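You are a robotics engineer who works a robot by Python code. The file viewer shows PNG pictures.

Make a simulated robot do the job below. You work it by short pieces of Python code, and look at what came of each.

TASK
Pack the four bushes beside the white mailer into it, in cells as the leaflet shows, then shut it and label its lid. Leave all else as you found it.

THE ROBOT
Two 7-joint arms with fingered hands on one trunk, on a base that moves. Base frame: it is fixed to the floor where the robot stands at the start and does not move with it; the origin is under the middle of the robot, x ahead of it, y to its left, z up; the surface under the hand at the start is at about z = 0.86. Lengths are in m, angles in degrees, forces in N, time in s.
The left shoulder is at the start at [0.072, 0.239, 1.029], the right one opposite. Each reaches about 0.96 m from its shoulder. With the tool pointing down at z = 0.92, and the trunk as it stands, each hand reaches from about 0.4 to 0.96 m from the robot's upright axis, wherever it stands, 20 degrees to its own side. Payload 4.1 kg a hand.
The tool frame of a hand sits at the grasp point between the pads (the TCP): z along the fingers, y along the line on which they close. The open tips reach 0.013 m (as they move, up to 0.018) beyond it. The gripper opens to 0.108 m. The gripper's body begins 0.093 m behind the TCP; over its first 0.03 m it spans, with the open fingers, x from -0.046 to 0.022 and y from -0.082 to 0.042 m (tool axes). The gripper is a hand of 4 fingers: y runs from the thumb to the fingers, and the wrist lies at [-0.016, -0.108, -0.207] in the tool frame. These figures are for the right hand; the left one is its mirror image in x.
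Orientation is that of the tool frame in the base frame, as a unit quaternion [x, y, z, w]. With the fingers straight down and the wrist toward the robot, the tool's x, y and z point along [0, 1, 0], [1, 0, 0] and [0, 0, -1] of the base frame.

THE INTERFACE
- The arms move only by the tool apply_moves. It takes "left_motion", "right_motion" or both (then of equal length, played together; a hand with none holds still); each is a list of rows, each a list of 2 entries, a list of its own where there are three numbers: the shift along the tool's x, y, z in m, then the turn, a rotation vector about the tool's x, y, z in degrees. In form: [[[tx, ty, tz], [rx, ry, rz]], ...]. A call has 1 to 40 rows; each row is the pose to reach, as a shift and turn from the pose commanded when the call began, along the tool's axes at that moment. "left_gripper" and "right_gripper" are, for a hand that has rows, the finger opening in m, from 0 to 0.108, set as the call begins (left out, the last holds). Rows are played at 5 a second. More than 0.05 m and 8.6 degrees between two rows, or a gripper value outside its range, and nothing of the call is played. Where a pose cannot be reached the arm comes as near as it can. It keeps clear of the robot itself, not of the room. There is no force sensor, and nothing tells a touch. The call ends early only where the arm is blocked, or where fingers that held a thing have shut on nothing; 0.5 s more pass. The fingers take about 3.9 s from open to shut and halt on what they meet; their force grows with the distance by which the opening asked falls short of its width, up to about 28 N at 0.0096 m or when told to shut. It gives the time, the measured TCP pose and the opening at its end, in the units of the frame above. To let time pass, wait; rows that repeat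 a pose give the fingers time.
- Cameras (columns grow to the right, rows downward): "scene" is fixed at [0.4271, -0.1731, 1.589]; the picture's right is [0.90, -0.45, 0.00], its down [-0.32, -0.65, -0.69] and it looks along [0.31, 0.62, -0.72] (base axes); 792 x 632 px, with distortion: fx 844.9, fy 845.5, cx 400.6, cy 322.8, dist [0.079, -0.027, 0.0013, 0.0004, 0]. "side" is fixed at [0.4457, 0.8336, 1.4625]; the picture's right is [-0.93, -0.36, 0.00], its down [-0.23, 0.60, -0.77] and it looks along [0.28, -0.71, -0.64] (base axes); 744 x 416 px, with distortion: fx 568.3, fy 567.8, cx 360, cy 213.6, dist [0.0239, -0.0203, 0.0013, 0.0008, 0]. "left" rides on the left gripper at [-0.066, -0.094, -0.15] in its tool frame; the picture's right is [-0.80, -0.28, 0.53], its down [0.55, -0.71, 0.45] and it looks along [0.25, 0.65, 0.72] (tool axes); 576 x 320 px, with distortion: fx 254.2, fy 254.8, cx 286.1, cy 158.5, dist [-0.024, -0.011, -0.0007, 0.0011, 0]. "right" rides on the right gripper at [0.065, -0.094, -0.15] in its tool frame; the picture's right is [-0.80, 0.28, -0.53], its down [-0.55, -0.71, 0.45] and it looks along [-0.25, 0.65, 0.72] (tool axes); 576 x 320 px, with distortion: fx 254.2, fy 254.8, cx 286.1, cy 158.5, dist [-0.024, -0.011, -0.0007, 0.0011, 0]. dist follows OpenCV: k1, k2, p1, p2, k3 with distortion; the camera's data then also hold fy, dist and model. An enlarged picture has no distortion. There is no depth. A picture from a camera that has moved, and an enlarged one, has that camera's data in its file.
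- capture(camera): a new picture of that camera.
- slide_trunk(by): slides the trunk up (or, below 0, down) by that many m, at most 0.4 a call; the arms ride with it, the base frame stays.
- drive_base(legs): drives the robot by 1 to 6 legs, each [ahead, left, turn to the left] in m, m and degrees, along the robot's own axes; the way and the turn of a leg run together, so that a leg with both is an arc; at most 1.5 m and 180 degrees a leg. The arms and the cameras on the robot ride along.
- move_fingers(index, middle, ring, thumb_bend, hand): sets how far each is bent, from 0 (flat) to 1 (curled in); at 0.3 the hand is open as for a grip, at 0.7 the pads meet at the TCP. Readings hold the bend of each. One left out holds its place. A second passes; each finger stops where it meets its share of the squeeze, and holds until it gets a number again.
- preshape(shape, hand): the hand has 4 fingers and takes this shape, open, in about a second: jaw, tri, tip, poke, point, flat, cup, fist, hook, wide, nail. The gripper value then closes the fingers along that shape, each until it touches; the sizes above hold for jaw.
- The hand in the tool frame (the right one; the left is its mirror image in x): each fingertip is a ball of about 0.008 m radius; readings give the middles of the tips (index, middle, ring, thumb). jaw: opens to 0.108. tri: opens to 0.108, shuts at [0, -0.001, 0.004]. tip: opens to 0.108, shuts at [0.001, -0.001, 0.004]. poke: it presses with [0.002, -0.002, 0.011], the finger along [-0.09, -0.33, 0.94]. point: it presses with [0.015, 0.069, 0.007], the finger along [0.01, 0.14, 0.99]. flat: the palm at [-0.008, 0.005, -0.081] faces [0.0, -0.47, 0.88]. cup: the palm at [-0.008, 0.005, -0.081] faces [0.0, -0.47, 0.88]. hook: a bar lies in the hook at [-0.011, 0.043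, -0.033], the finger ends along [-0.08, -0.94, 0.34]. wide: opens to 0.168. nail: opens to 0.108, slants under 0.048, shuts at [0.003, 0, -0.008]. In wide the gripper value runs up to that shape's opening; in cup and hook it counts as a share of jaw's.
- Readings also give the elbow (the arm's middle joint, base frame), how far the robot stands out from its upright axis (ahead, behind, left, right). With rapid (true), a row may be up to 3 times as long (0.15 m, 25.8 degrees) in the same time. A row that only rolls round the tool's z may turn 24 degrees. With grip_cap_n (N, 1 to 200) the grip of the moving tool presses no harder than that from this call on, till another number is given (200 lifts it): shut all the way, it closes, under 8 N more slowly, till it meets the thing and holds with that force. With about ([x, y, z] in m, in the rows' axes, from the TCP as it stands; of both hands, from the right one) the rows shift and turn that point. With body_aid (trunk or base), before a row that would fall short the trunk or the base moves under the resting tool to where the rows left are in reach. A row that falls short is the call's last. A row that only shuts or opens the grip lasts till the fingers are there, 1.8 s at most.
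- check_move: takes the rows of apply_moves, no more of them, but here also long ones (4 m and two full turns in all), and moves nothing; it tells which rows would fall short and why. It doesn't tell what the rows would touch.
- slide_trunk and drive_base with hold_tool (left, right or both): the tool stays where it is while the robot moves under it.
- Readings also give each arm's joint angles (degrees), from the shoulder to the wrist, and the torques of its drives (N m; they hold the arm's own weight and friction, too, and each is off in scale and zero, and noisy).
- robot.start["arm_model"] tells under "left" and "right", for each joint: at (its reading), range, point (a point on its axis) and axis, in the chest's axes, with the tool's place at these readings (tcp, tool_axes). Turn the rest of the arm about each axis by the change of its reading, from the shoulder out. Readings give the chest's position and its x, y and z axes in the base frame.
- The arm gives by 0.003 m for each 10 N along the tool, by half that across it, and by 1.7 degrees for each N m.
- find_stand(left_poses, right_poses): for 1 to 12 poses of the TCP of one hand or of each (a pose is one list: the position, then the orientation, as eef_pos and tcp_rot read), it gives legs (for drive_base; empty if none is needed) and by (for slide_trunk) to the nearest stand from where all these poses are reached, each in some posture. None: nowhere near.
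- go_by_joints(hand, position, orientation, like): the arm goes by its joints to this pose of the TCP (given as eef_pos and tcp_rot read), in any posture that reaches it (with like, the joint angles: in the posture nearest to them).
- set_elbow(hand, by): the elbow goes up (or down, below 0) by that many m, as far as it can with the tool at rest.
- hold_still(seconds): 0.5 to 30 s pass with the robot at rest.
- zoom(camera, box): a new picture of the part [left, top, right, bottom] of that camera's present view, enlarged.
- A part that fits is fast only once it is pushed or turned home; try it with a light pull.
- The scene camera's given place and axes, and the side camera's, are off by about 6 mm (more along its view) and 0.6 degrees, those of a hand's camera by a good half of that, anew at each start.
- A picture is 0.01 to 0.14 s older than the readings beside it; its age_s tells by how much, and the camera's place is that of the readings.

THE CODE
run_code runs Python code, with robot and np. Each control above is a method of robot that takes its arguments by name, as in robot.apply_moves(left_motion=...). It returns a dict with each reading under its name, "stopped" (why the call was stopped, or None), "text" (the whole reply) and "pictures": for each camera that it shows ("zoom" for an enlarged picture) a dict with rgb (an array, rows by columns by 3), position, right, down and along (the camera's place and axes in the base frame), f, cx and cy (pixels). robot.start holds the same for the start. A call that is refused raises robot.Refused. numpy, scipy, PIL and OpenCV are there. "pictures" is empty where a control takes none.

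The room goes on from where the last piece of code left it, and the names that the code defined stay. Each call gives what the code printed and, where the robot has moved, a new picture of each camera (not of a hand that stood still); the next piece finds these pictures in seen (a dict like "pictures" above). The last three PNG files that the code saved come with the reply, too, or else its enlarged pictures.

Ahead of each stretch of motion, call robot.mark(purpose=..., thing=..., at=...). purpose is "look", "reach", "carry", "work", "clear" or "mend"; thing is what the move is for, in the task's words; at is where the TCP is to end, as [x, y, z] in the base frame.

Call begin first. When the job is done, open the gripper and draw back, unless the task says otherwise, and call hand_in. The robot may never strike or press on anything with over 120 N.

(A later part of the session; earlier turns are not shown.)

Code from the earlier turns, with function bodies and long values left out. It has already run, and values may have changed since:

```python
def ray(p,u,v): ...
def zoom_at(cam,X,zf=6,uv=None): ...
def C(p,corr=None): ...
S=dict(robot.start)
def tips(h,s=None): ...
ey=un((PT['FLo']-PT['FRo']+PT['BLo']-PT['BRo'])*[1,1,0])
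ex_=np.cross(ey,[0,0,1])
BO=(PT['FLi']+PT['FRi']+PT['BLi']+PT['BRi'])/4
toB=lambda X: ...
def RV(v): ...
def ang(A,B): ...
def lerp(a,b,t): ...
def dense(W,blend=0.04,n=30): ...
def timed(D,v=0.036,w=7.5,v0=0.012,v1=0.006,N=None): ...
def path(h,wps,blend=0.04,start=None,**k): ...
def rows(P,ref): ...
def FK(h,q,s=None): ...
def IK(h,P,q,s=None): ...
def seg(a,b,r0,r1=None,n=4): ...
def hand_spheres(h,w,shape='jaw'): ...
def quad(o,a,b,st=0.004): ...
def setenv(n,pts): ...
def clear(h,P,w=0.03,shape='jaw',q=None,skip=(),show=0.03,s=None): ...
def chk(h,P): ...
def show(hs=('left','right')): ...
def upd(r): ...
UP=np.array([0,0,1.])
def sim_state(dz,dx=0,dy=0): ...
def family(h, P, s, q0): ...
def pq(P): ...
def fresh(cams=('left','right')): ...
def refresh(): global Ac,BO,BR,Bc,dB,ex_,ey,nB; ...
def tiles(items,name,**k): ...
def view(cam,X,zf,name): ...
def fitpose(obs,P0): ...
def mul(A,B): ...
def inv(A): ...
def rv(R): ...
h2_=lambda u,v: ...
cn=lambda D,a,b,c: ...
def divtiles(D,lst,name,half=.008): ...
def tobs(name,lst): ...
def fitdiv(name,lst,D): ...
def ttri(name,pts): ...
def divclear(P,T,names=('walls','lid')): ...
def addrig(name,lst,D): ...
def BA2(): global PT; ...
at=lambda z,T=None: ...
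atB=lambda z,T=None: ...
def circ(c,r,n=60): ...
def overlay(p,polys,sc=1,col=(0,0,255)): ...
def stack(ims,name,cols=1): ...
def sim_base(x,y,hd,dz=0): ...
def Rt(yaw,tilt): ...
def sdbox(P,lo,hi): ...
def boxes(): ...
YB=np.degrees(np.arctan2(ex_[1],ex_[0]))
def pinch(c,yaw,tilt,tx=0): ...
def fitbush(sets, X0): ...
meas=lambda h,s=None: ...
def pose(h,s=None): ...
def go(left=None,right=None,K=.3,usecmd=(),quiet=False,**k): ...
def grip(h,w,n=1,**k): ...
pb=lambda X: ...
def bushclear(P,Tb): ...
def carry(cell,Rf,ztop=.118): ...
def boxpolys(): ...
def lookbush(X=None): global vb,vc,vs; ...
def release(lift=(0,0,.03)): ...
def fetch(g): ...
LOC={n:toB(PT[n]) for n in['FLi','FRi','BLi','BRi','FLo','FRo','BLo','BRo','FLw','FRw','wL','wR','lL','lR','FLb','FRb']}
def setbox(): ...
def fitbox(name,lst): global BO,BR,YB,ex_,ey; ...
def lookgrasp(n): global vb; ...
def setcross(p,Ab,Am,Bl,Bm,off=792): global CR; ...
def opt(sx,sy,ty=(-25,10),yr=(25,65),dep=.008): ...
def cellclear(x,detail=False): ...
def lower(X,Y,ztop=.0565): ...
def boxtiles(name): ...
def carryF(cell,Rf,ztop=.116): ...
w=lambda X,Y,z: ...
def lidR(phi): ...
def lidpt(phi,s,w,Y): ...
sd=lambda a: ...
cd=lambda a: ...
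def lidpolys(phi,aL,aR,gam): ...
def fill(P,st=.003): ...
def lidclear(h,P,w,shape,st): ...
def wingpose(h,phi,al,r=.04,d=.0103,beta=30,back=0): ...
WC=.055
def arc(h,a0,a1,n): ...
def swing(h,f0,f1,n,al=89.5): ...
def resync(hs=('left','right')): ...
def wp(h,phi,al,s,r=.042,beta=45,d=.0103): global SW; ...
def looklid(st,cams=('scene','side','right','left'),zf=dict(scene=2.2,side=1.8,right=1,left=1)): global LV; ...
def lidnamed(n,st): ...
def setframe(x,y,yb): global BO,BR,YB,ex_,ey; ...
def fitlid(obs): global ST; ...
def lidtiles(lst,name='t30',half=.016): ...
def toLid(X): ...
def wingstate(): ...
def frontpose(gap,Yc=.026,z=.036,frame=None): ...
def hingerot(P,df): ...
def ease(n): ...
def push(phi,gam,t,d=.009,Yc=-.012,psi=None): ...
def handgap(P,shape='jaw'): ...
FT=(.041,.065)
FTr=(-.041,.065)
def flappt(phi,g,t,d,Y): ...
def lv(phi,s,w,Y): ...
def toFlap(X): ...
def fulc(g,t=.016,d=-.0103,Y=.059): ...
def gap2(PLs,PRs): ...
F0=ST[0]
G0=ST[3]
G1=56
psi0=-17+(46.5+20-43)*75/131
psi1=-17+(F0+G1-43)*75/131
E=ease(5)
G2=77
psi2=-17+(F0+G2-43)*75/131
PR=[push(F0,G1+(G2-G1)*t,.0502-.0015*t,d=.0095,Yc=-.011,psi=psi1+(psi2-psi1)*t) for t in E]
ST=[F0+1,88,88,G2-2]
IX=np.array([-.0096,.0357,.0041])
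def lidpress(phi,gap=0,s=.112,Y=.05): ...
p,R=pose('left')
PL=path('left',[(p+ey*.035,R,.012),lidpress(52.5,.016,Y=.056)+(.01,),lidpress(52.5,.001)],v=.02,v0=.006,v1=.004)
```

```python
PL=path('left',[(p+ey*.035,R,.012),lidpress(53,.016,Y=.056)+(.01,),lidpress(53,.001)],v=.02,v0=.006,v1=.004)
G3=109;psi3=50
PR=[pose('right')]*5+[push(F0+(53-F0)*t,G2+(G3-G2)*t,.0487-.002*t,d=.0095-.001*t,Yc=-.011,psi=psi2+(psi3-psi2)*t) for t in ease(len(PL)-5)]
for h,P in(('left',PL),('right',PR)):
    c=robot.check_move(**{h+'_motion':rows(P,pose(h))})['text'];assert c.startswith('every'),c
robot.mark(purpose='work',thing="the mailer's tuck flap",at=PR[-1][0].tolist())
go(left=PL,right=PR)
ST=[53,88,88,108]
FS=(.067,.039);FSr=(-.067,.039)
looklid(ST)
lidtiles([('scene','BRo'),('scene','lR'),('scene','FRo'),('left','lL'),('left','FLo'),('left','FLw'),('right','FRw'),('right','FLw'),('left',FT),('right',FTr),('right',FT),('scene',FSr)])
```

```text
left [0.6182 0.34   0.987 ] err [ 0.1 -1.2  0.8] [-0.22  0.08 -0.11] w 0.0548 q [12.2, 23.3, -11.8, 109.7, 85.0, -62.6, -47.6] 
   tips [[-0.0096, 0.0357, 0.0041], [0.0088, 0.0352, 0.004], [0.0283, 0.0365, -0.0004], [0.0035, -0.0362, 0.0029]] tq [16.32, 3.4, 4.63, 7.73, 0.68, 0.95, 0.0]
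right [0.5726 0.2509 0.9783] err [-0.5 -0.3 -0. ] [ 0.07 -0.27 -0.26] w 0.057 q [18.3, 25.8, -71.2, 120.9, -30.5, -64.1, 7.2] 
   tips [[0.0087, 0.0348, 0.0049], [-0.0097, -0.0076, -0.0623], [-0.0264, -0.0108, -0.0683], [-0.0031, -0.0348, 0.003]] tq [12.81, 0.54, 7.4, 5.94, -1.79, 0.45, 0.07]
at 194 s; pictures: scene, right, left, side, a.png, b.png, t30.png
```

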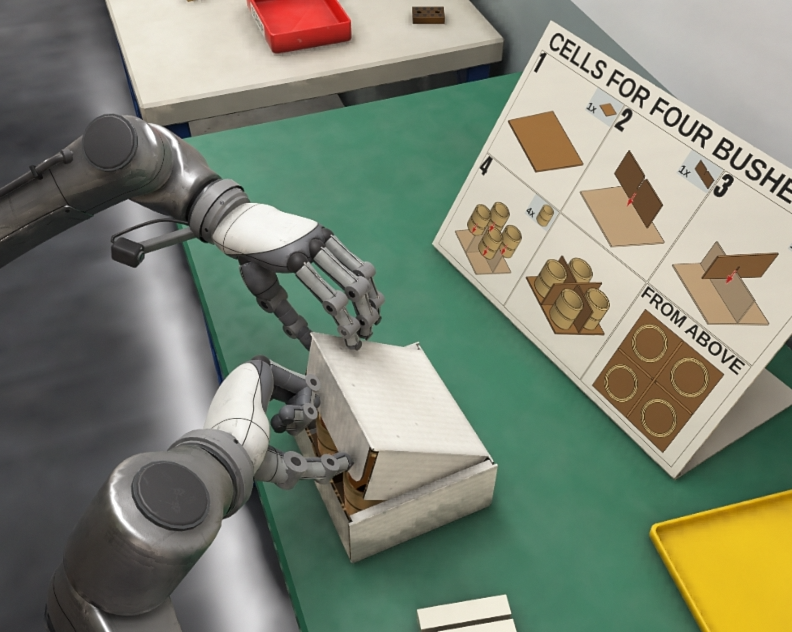

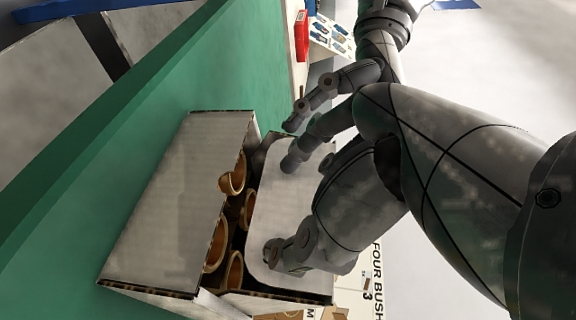

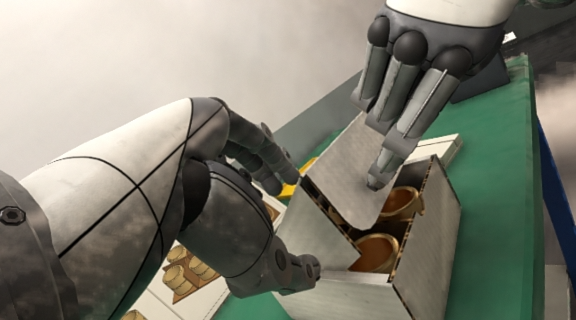

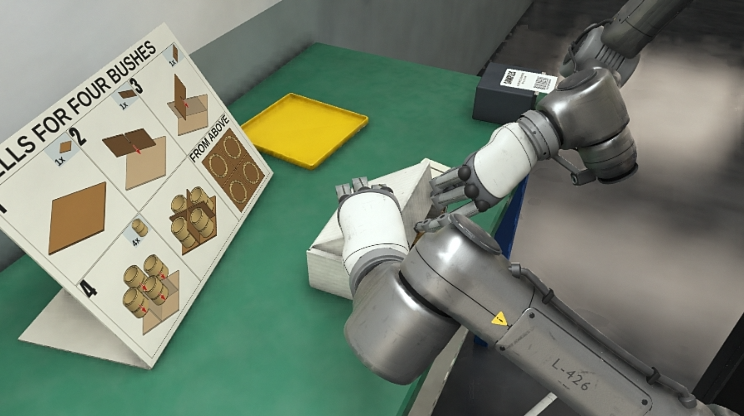

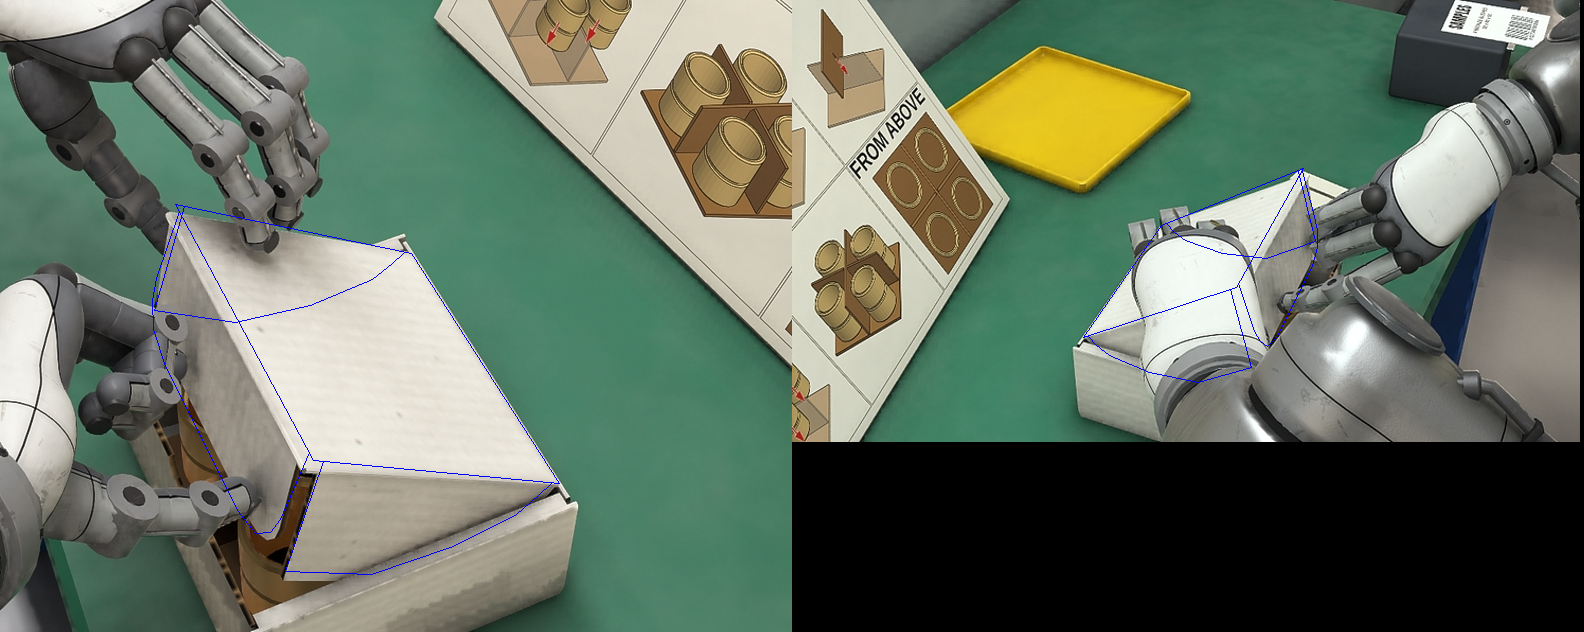

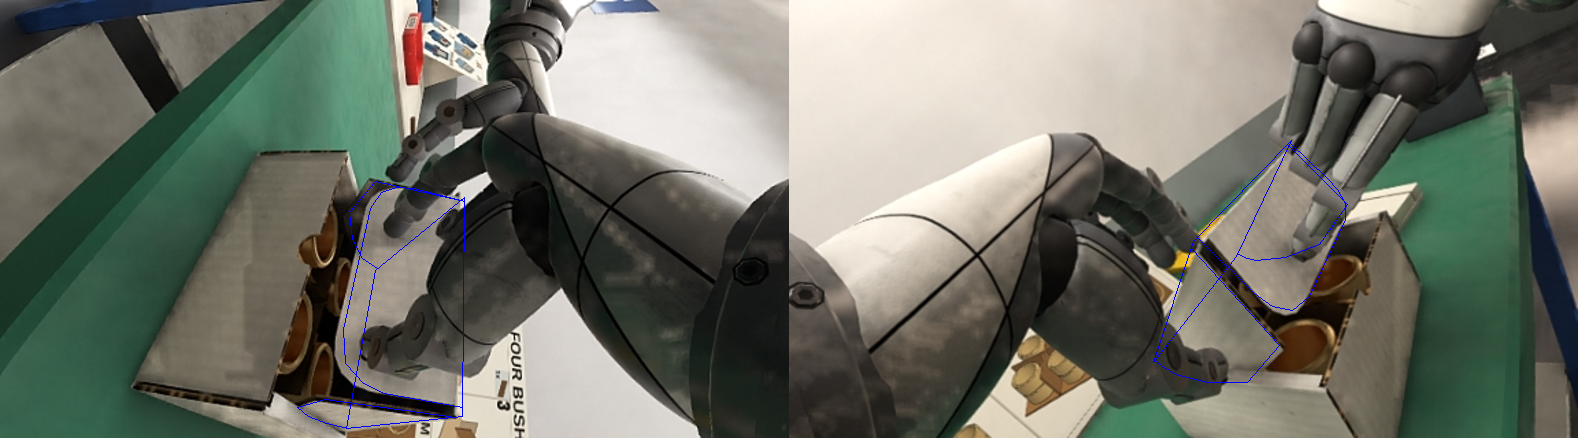

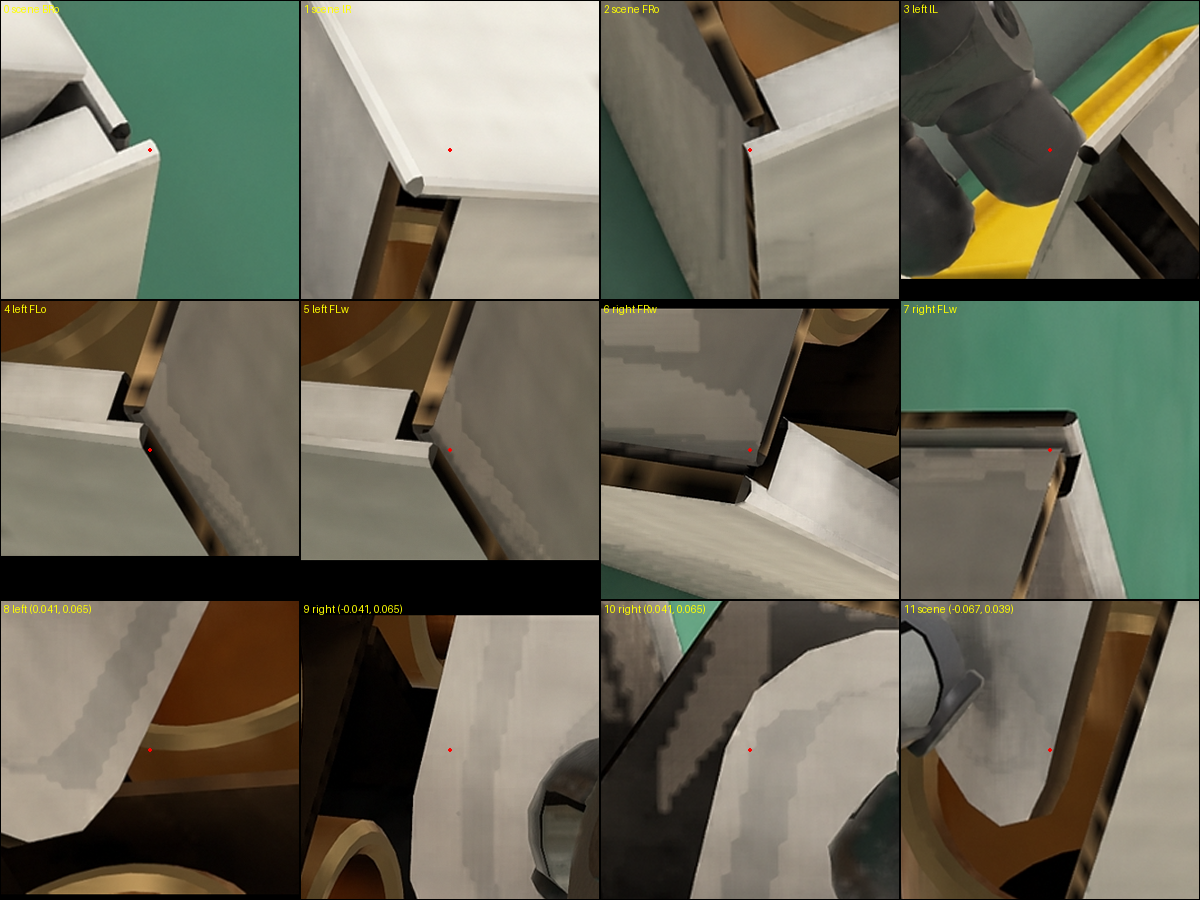

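```python
import inspect
print(ST,BO,YB)
print(pose('right'),pose('left'))
```

```text
[53, 88, 88, 108] [0.6376 0.2607 0.86  ] -1.298815470442846
(array([0.573 , 0.2511, 0.9783]), array([[-0.6292,  0.1057,  0.77  ],
       [ 0.1771,  0.9841,  0.0096],
       [-0.7568,  0.1424, -0.638 ]])) (array([0.6181, 0.3408, 0.9865]), array([[ 0.8478,  0.4527,  0.2761],
       [ 0.5246, -0.6403, -0.5611],
       [-0.0772,  0.6206, -0.7803]]))
at 194 s; pictures: none, as the robot has not moved
```

```python
fitlid(tobs('t30',[('BRo',(153,146)),('lR',(414,186)),('FRo',(745,146)),('lL',(1089,155)),('FLo',(141,430))]))
looklid(ST)
print(FT,FTr)
```

```text
box [0.6373 0.2602 0.86  ] -1.4 phi,aL,aR,gam [ 54.9  88.   88.  108. ] [1.1 1.3 1.  1.6 1.8]
(0.041, 0.065) (-0.041, 0.065)
at 194 s; pictures: a.png, b.png
```

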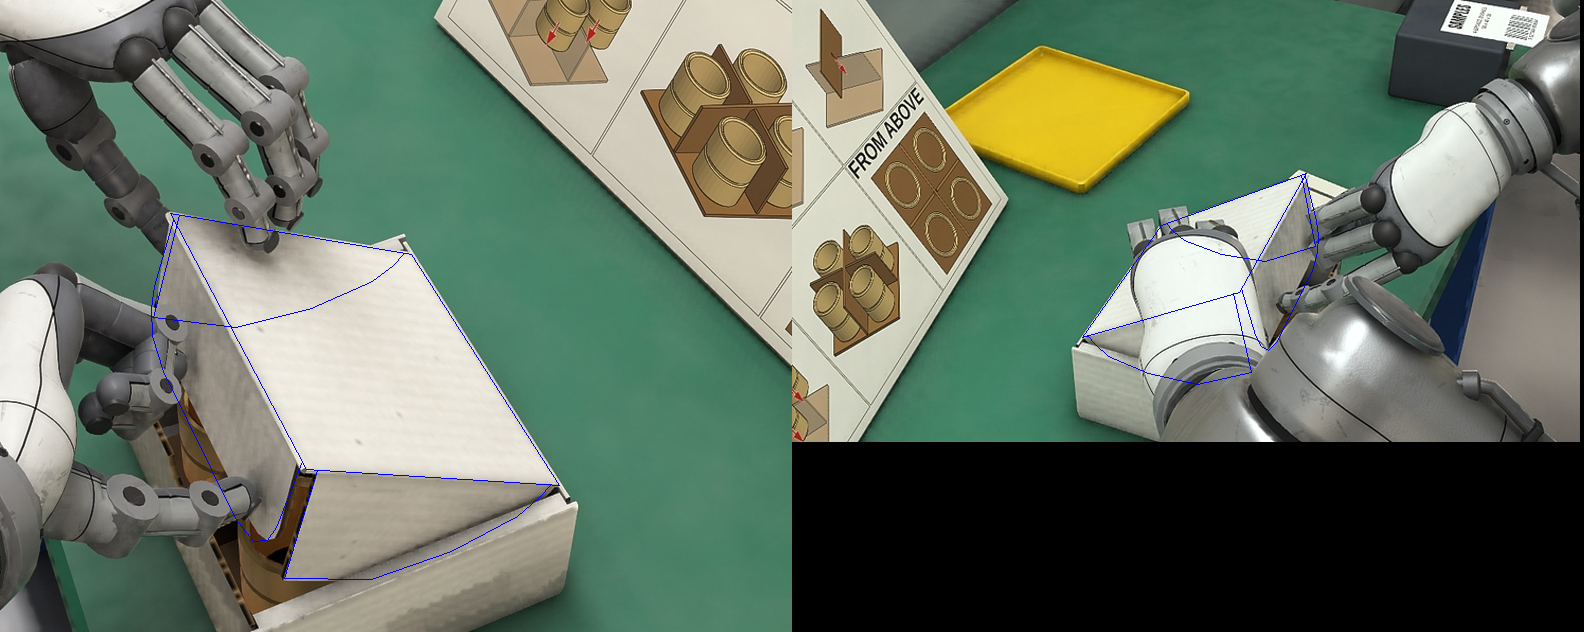

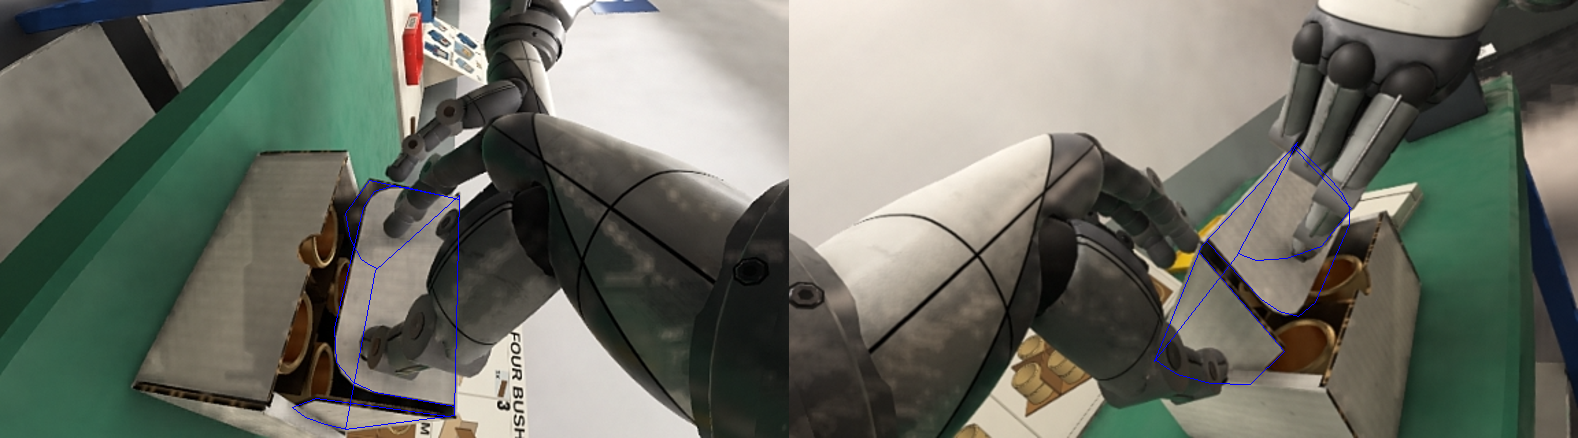

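```python
for g in (104,106,108,110):
    print(g,[ (ph,np.round(toB(flappt(ph,g,.065,0,0))[[0,2]]*1000,1).tolist()) for ph in (55,58,61,63,65,67,69)])
print('tips',[np.round(toB(t)*1000,1) for t in tips('right')])
print('tipsL',[np.round(toB(t)*1000,1) for t in tips('left')])
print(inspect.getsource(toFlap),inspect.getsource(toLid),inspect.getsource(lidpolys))
print({k:np.round(np.array(v)*1000,1).tolist() for k,v in LOC.items()})
view('right',flappt(55,108,.065,0,0),2.5,'c');view('left',flappt(55,108,.065,0,0),3,'d')
```

```text
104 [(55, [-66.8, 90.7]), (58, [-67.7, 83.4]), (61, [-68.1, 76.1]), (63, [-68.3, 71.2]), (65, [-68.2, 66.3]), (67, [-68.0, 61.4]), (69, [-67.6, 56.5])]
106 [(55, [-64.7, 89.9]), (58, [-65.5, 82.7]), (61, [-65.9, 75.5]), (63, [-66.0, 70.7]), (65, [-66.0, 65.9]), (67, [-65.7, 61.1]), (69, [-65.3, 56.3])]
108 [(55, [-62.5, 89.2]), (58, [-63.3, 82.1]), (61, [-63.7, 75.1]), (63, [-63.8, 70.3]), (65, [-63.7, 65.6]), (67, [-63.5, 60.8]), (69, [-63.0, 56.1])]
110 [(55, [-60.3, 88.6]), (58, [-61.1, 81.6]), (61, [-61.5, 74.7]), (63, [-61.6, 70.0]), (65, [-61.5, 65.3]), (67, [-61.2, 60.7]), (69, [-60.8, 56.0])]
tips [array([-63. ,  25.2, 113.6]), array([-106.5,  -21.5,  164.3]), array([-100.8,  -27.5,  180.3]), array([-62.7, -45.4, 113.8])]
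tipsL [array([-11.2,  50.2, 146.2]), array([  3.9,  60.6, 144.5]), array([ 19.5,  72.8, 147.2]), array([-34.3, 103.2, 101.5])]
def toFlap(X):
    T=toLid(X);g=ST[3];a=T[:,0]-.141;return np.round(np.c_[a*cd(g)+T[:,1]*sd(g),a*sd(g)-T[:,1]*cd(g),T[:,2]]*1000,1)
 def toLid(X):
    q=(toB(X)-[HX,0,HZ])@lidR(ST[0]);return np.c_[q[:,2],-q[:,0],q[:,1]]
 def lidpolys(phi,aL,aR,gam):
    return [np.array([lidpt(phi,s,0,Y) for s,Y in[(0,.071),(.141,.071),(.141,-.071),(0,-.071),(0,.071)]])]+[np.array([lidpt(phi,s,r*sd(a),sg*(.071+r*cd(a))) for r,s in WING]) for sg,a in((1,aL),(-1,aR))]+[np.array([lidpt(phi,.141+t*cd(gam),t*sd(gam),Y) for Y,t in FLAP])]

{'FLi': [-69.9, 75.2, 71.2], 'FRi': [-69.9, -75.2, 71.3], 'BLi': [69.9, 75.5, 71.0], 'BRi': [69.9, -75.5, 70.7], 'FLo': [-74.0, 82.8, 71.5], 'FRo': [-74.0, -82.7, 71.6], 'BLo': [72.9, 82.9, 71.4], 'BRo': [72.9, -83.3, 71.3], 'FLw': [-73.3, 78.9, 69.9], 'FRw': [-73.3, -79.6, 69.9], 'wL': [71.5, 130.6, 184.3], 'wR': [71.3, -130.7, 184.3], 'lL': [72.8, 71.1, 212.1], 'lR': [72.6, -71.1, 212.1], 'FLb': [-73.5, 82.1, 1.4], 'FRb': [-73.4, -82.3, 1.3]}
at 194 s; pictures: c.png, d.png
```

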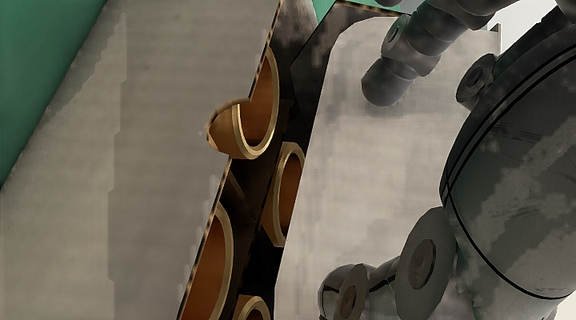

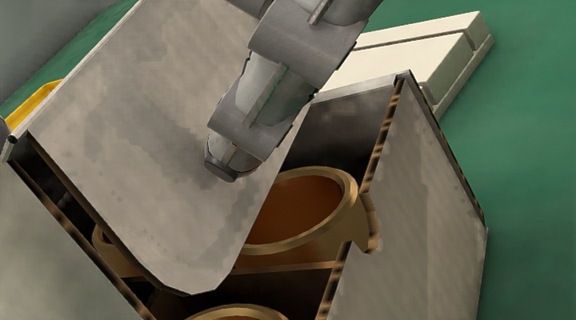

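```python
P0R=pose('right');P0L=pose('left')
N=7
us=[ease(i/N) for i in range(1,N+1)]
PR=[hingerot((P0R[0]+ex_*.0012*min(1,2*u),P0R[1]),11.5*u) for u in us]
PL=[lidpress(53+13.5*u,.001*(1-u)) for u in us]
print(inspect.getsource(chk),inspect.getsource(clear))
chk('right',PR);chk('left',PL)
print(clear('right',PR,.057,'tip',skip=('lid',)))
print(clear('left',PL,.055,'jaw',skip=('lid',)))
print(gap2(PL,PR))
print([round(np.linalg.norm(p+R@[-.016,-.108,-.207]-[.241,-.086,1.36]),3) for p,R in PR])
print(S['right_joint angles'],S['left_joint angles'],S['right_elbow'])
```

```text
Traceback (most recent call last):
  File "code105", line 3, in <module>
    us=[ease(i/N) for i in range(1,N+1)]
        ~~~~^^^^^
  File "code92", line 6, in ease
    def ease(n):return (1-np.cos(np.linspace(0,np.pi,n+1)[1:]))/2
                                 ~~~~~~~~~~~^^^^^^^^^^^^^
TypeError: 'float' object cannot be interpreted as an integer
at 194 s; pictures: none, as the robot has not moved
```

```python
us=ease(N)
PR=[hingerot((P0R[0]+ex_*.0012*min(1,2*u),P0R[1]),11.5*u) for u in us]
PL=[lidpress(53+13.5*u,.001*(1-u)) for u in us]
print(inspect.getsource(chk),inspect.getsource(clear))
chk('right',PR);chk('left',PL)
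print(clear('right',PR,.057,'tip',skip=('lid',)))
print(clear('left',PL,.055,'jaw',skip=('lid',)))
print(gap2(PL,PR))
print([round(np.linalg.norm(p+R@[-.016,-.108,-.207]-[.241,-.086,1.36]),3) for p,R in PR])
print(S['right_joint angles'],S['left_joint angles'],[k for k in S])
```

```text
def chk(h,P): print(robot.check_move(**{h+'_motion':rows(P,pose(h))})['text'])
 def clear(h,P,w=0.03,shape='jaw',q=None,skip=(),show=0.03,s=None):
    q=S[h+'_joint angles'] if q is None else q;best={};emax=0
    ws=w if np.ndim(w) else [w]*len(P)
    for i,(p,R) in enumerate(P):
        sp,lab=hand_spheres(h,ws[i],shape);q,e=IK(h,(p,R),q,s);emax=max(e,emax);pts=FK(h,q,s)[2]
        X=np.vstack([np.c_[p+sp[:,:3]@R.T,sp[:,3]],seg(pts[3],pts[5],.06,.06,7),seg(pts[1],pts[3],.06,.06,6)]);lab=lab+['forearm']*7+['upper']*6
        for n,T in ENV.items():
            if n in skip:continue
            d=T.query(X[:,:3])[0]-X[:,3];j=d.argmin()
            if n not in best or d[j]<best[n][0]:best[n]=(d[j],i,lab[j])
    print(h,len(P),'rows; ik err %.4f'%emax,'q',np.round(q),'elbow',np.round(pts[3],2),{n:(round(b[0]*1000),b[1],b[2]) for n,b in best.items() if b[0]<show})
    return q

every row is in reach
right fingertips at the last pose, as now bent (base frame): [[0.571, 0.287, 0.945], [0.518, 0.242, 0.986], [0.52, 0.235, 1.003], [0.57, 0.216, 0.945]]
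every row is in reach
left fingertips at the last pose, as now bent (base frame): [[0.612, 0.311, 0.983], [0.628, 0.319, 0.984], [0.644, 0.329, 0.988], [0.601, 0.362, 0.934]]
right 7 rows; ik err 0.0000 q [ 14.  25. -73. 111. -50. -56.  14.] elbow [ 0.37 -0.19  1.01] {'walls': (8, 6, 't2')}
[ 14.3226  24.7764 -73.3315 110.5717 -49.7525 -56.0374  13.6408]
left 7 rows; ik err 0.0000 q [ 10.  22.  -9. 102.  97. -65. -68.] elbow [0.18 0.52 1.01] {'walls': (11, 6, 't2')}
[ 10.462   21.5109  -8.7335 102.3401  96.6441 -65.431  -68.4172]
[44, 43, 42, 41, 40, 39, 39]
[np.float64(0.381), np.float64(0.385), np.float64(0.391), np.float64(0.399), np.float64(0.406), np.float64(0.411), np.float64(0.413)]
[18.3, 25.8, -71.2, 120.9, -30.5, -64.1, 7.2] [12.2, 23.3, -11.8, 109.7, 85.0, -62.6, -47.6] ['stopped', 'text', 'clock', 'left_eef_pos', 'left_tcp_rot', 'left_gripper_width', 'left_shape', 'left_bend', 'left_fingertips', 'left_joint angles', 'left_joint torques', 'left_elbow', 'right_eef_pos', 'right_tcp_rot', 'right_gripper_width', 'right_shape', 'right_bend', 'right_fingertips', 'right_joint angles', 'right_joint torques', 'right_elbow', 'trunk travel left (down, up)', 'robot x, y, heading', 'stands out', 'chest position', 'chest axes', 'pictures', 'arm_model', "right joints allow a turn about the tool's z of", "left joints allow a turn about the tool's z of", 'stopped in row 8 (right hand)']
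at 194 s; pictures: scene, side
```

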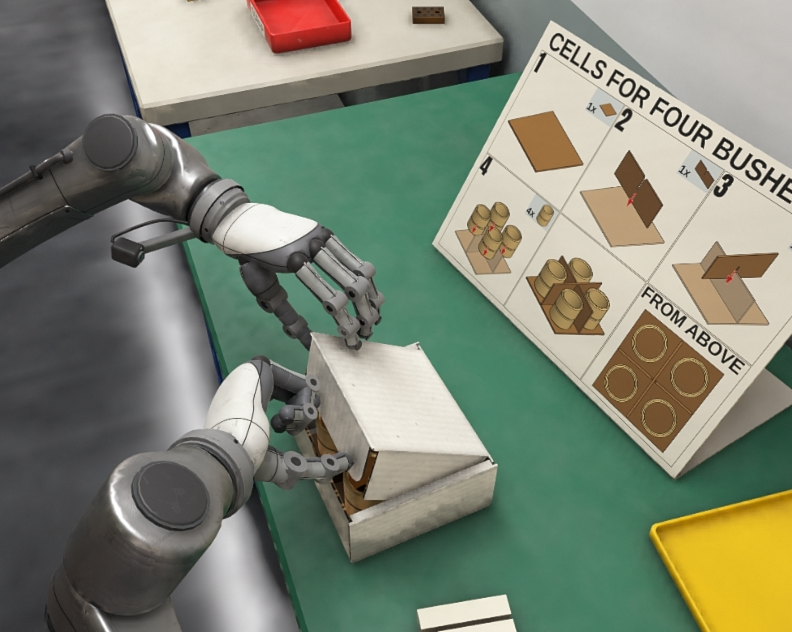

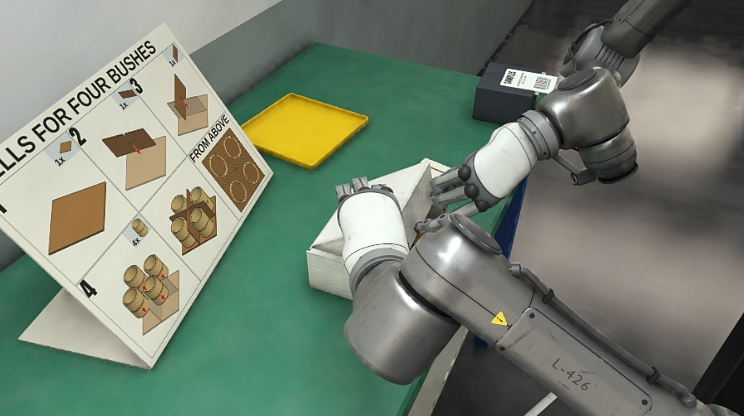

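```python
robot.mark(purpose='work',thing='mailer lid and tuck flap',at=PR[-1][0].tolist())
r=go(left=PL,right=PR)
ST=[66.5,88,88,109]
looklid(ST)
view('left',flappt(66,108,.065,0,0),3,'d')
```

```text
left [0.6077 0.3406 0.963 ] err [-0.3  0.1  1.8] [-0.5   0.13  0.11] w 0.0558 q [10.0, 21.4, -8.8, 103.5, 96.5, -65.0, -67.6] 
   tips [[-0.0081, 0.0354, 0.0049], [0.0088, 0.0352, 0.004], [0.0283, 0.0365, -0.0004], [0.0035, -0.0362, 0.0029]] tq [13.43, 4.09, 2.64, 7.17, 0.78, -0.28, 0.06]
right [0.5666 0.2511 0.9491] err [-0.7 -0.1 -1.4] [-0.1   0.24  0.06] w 0.0572 q [13.7, 25.1, -73.0, 111.2, -49.8, -55.7, 13.2] 
   tips [[0.0087, 0.0348, 0.0049], [-0.0097, -0.0076, -0.0623], [-0.0264, -0.0108, -0.0683], [-0.0031, -0.0364, 0.0029]] tq [13.02, 0.04, 7.22, 7.38, -1.8, 0.19, -0.11]
at 195 s; pictures: scene, right, left, side, a.png, b.png, d.png
```

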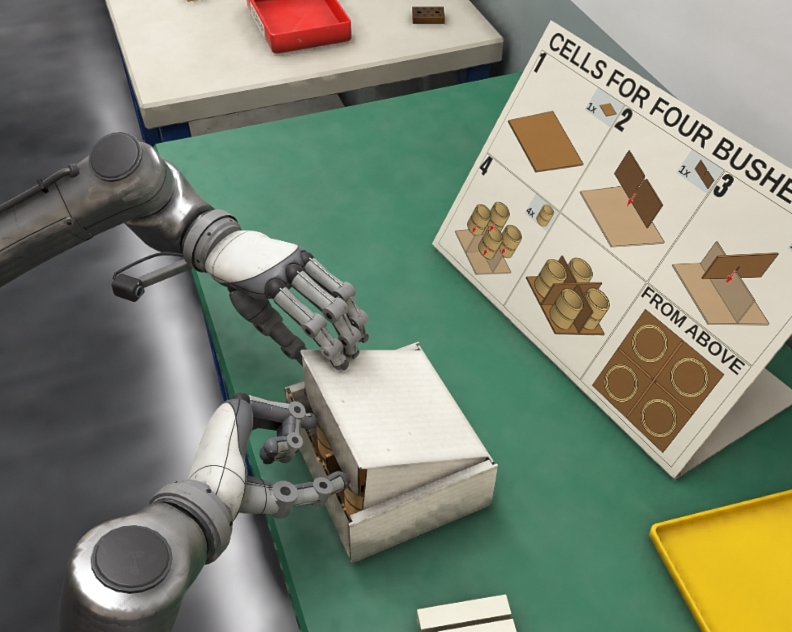

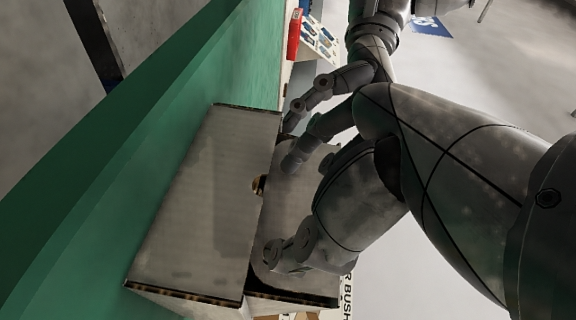

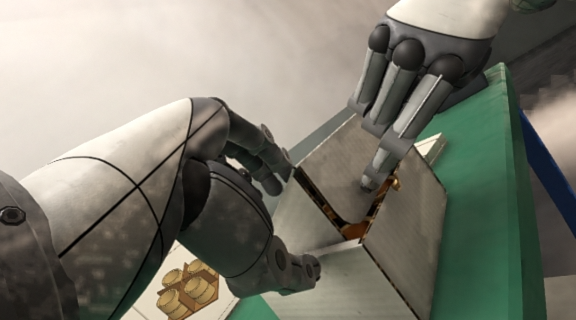

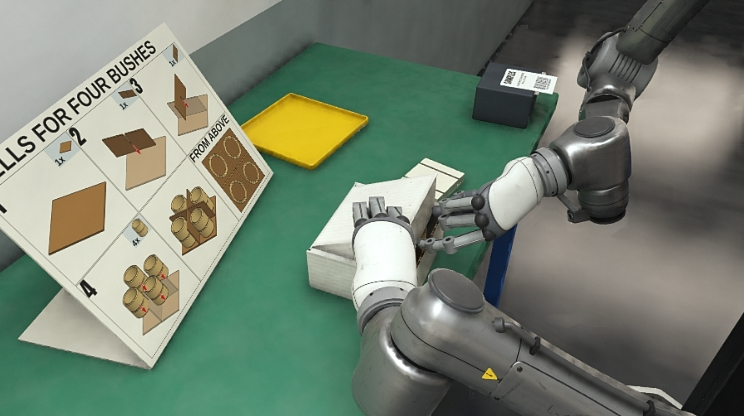

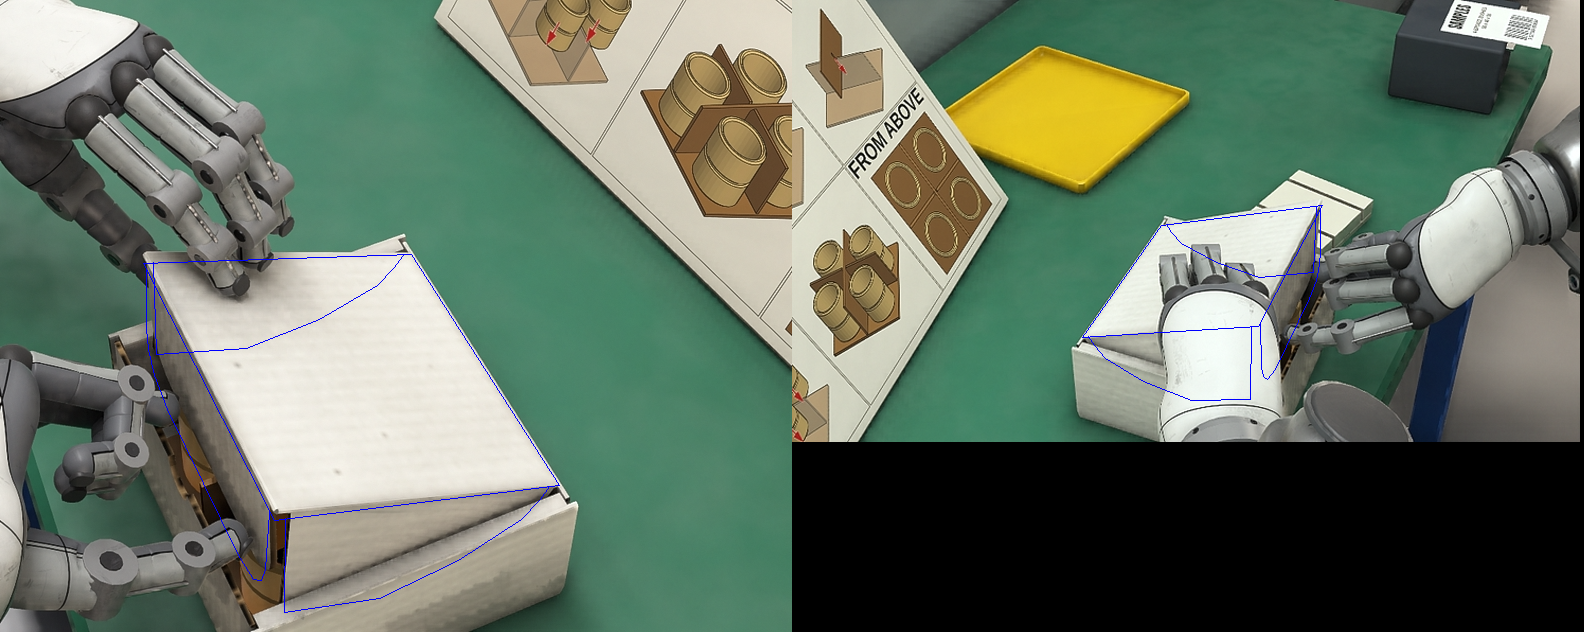

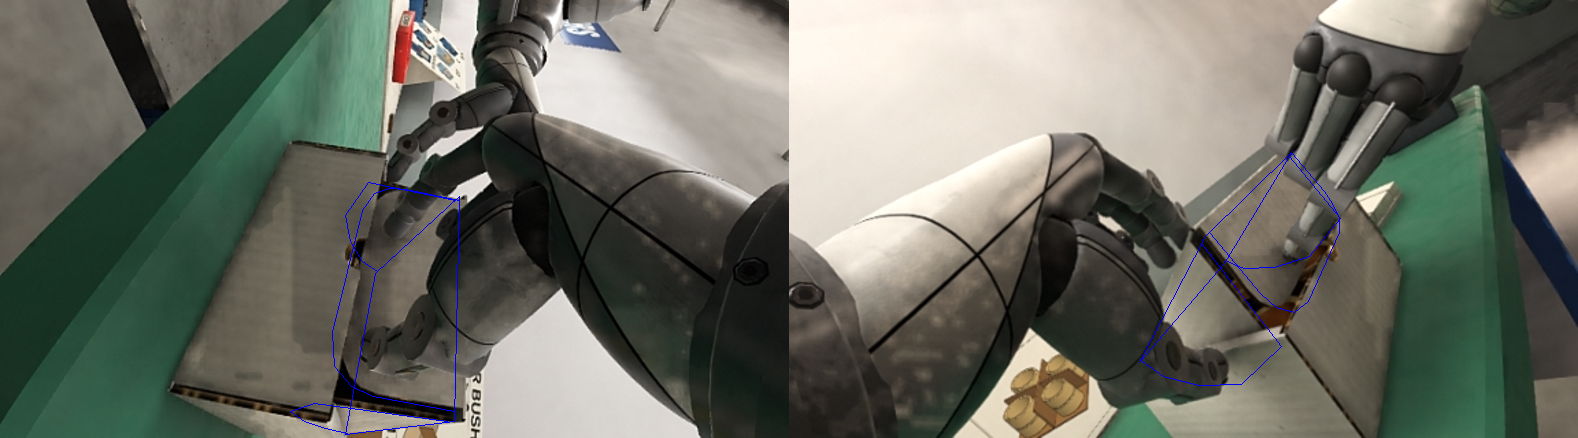

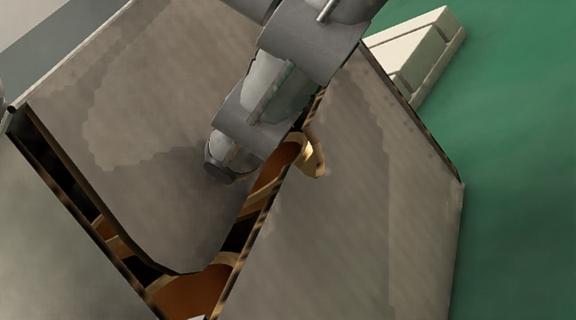

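```python
ST=[65.5,88,88,111]
lidtiles([('scene','BRo'),('scene','lR'),('scene','FRo'),('scene','lL'),('scene','FLo'),('side','lR'),('left','lL'),('left','FLo'),('left',FT),('scene',FTr),('right','FRo'),('right','lR')],'t31')
view('scene',flappt(66,108,.055,0,0),5,'d')
```

```text
at 195 s; pictures: t31.png, d.png
```

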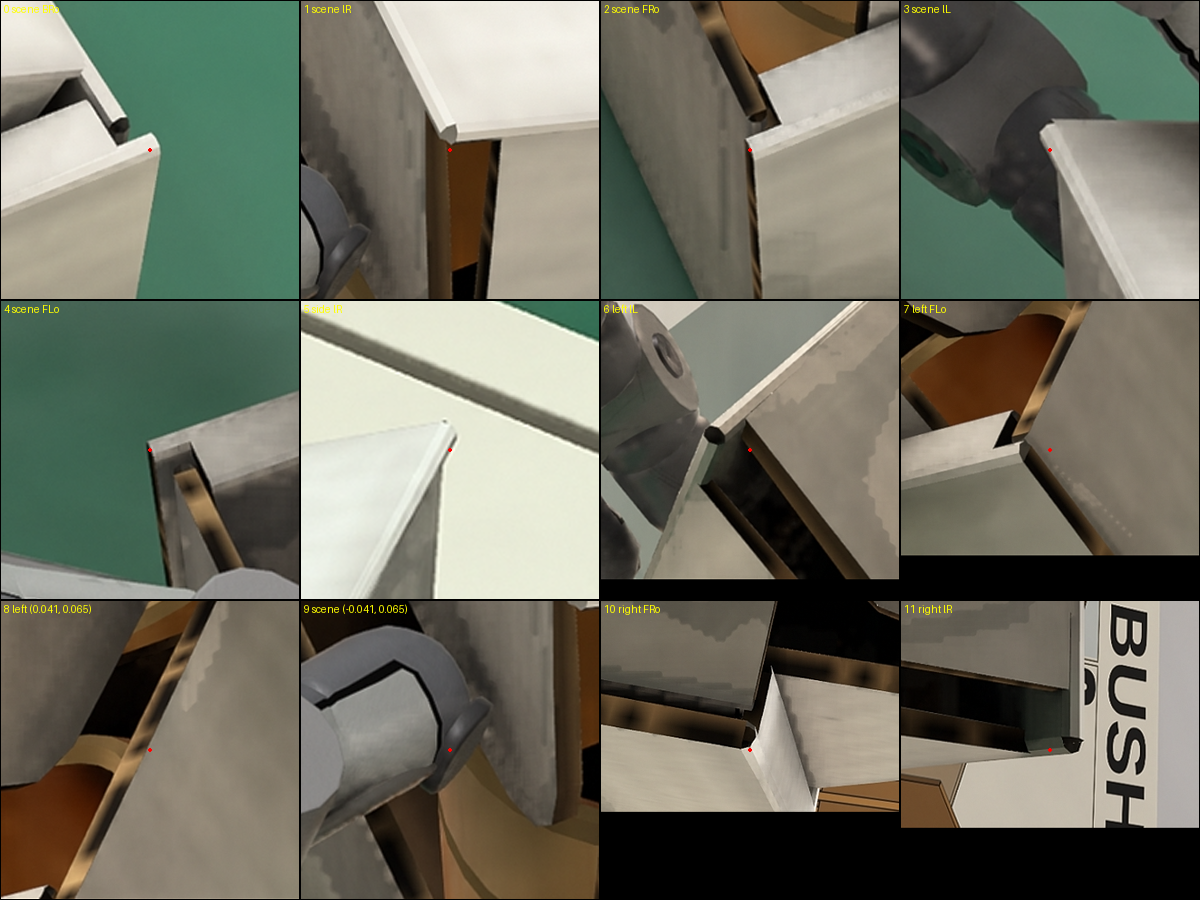

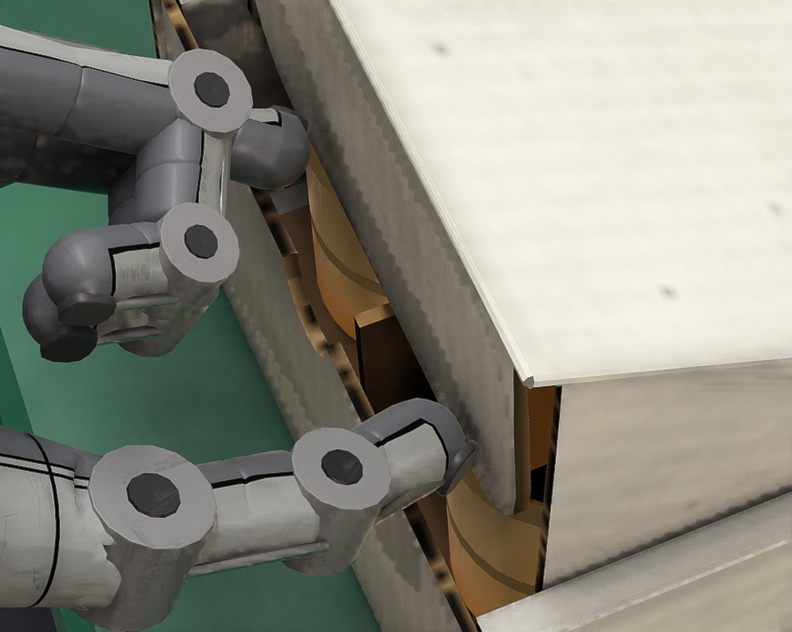

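```python
fitlid(tobs('t31',[('BRo',(153,146)),('lR',(448,134)),('FRo',(750,148)),('lL',(1048,130)),('FLo',(150,445)),('lR',(449,433))]))
def line2d(k,p,u,v,shift=np.zeros(3)):
    o,d=ray(C(p),u,v);a=toB(o+shift);b=toB(o+shift+d)-a
    return a,b
ob=tobs('t31',[('lL',(715,435)),('FLo',(1025,447)),('e',(45,780)),('e',(150,610)),('w',(72,870)),('w',(200,605))])
# shift of left cam
A=[];bb=[]
for k,p,u,v in ob[:2]:
    o,d=ray(C(p),u,v);M=np.eye(3)-np.outer(d,d);A.append(M);bb.append(M@(lidnamed(k,ST)-o))
sh=np.linalg.lstsq(np.vstack(A+[np.eye(3)*.2]),np.concatenate(bb+[np.zeros(3)]),rcond=None)[0];print(sh)
pz=zoom_at('scene',flappt(66,108,.055,0,0),zf=5)
def isect(l1,l2):
    (a,b),(c,d)=l1,l2;t=np.linalg.solve(np.c_[b[[0,2]],-d[[0,2]]],(c-a)[[0,2]]);return np.round((a+t[0]*b)*1000,1),np.round((c+t[1]*d)*1000,1)
for o_ in ob[2:4]:print('edge',isect(line2d(*o_,sh),line2d('e',pz,388,302)))
for o_ in ob[4:6]:print('wall',isect(line2d(*o_,sh),line2d('e',pz,372,405)))
print([np.round(toB(t)*1000,1) for t in tips('right')]);print(toFlap(np.array(tips('right'))));print(toLid(np.array(tips('left')))*1000)
for g in (110,112,114,116):print(g,np.round(toB(flappt(ST[0],g,.065,.0015,0))*1000,1))
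```

```text
box [0.6371 0.2606 0.86  ] -1.42 phi,aL,aR,gam [ 64.6  88.   88.  111. ] [0.7 0.6 0.4 0.7 0.4 0.6]
[-0.0017 -0.0002 -0.0015]
edge (array([-58.1,  53. ,  69.5]), array([-58.1,  -5.4,  69.5]))
edge (array([-57.6,  17.5,  67.4]), array([-57.6,  -4. ,  67.4]))
wall (array([-69.3,  71.7,  70.2]), array([-69.3, -25.6,  70.2]))
wall (array([-69.3,  27.1,  70. ]), array([-69.3, -25.5,  70. ]))
[array([-67.7,  24.7,  85.6]), array([-120.4,  -22. ,  126.8]), array([-118. ,  -28. ,  143.6]), array([-67.6, -47.5,  85.7])]
[[ 46.1   8.8  24.7]
 [  9.   64.5 -22. ]
 [ -7.9  63.4 -28. ]
 [ 45.9   8.7 -47.5]]
[[110.7231  -5.9612  50.0454]
 [ 98.135  -13.1552  58.7774]
 [ 85.7585 -24.2494  69.9595]
 [101.1848  44.0236 101.7722]]
110 [-63.   -0.   66.3]
112 [-60.7  -0.   66.1]
114 [-58.5   0.   65.9]
116 [-56.2  -0.   65.9]
at 195 s; pictures: 709_zoom.png
```

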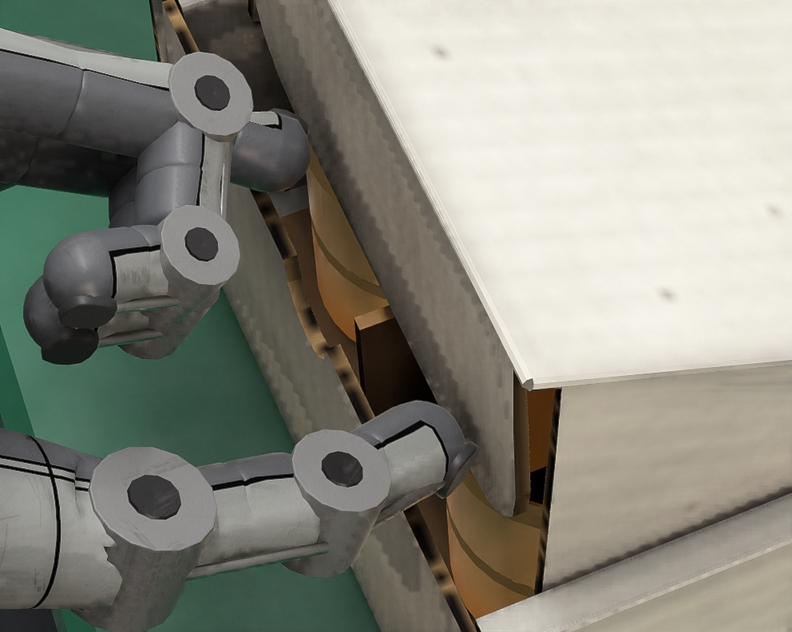

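```python
for uv in [(357,315),(359,329)]:
    a,b=line2d('e',pz,*uv);t=(.056-a[2])/b[2];print(np.round((a+t*b)*1000,1))
P0R=pose('right');P0L=pose('left')
phs=[67.2,68.1,68.7,68.8,68.8,68.8,68.8,68.8]
back=[0,.0005,.002,.005,.010,.018,.027,.032]
up=[-.001,-.002,-.002,-.001,.001,.006,.014,.02]
PL=[lidpress(p,0) for p in phs]
PR=[(P0R[0]-ex_*b+UP*u,P0R[1]) for b,u in zip(back,up)]
clear('right',PR,.057,'tip',skip=('lid',));clear('left',PL,.055,'jaw',skip=('lid',))
for ph in (72,76,80,85,90,92):clear('left',[lidpress(ph)],.055,'jaw',skip=('lid',));print(ph,lidclear('left',lidpress(ph),.055,'jaw',[ph,88,88,90]))
```

```text
[-61.7   3.2  56. ]
[-62.5   0.1  56. ]
right 8 rows; ik err 0.0000 q [ 12.  23. -75. 115. -51. -60.   9.] elbow [ 0.35 -0.19  1.01] {'walls': (5, 2, 't2')}
left 8 rows; ik err 0.0000 q [ 10.  21.  -8. 101.  98. -66. -72.] elbow [0.18 0.52 1.01] {'walls': (10, 2, 't2')}
left 1 rows; ik err 0.0000 q [ 10.  21.  -8.  99. 101. -68. -76.] elbow [0.18 0.52 1.01] {'walls': (10, 0, 't2')}
72 {'lid': (-0.4, 'i2'), 'wL': (7.7, 'i1'), 'flap': (14.0, 'i1')}
left 1 rows; ik err 0.0000 q [ 11.  20.  -7.  96. 103. -70. -82.] elbow [0.18 0.52 1.01] {'walls': (10, 0, 't2')}
76 {'lid': (-0.4, 'i2'), 'wL': (7.7, 'i1'), 'flap': (14.7, 'i1')}
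left 1 rows; ik err 0.0000 q [ 11.  20.  -7.  93. 106. -71. -87.] elbow [0.18 0.52 1.01] {'walls': (9, 0, 't2')}
80 {'lid': (-0.4, 'i2'), 'wL': (7.8, 'i1')}
left 1 rows; ik err 0.0000 q [ 12.  20.  -7.  89. 108. -74. -94.] elbow [0.19 0.51 1.01] {'walls': (9, 0, 't2'), 'table': (29, 0, 't2')}
85 {'lid': (-0.4, 'i2'), 'wL': (8.0, 'i1')}
left 1 rows; ik err 0.0000 q [  14.   19.   -7.   85.  111.  -77. -100.] elbow [0.2  0.51 1.02] {'walls': (9, 0, 't2'), 'table': (20, 0, 't2')}
90 {'lid': (-0.4, 'i2'), 'wL': (8.0, 'i1')}
left 1 rows; ik err 0.0000 q [  14.   19.   -7.   83.  111.  -78. -103.] elbow [0.2  0.52 1.02] {'walls': (8, 0, 'i1'), 'table': (17, 0, 't2')}
92 {'lid': (-0.4, 'i2'), 'wL': (8.0, 'i1')}
at 195 s; pictures: none, as the robot has not moved
```

```python
robot.mark(purpose='work',thing='mailer lid and tuck flap',at=PL[-1][0].tolist())
r=go(left=PL,right=PR)
ST=[67,88,88,105]
fresh()
view('scene',flappt(66,108,.055,0,0),5,'c');view('left',flappt(66,108,.065,0,0),3,'d')
```

```text
left [0.608  0.3397 0.957 ] err [ 1.1 -1.2  0.1] [-0.15  0.07  0.11] w 0.0545 q [10.1, 21.0, -8.5, 101.9, 98.1, -66.1, -71.2] 
   tips [[-0.0087, 0.0336, 0.0057], [0.0088, 0.0352, 0.004], [0.0283, 0.0365, -0.0004], [0.0035, -0.0362, 0.0029]] tq [13.8, 4.35, 3.21, 7.11, 0.6, 0.41, 0.04]
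right [0.5363 0.2513 0.9693] err [ 1.2 -0.7 -0.8] [0.02 0.24 0.36] w 0.0572 q [12.3, 24.1, -75.4, 116.1, -50.4, -60.3, 9.6] 
   tips [[0.0087, 0.0348, 0.0049], [-0.0097, -0.0076, -0.0623], [-0.0264, -0.0108, -0.0683], [-0.0031, -0.0364, 0.0029]] tq [9.61, -1.06, 4.21, 7.3, -1.69, 0.32, 0.04]
at 198 s; pictures: scene, right, left, side, c.png, d.png
```

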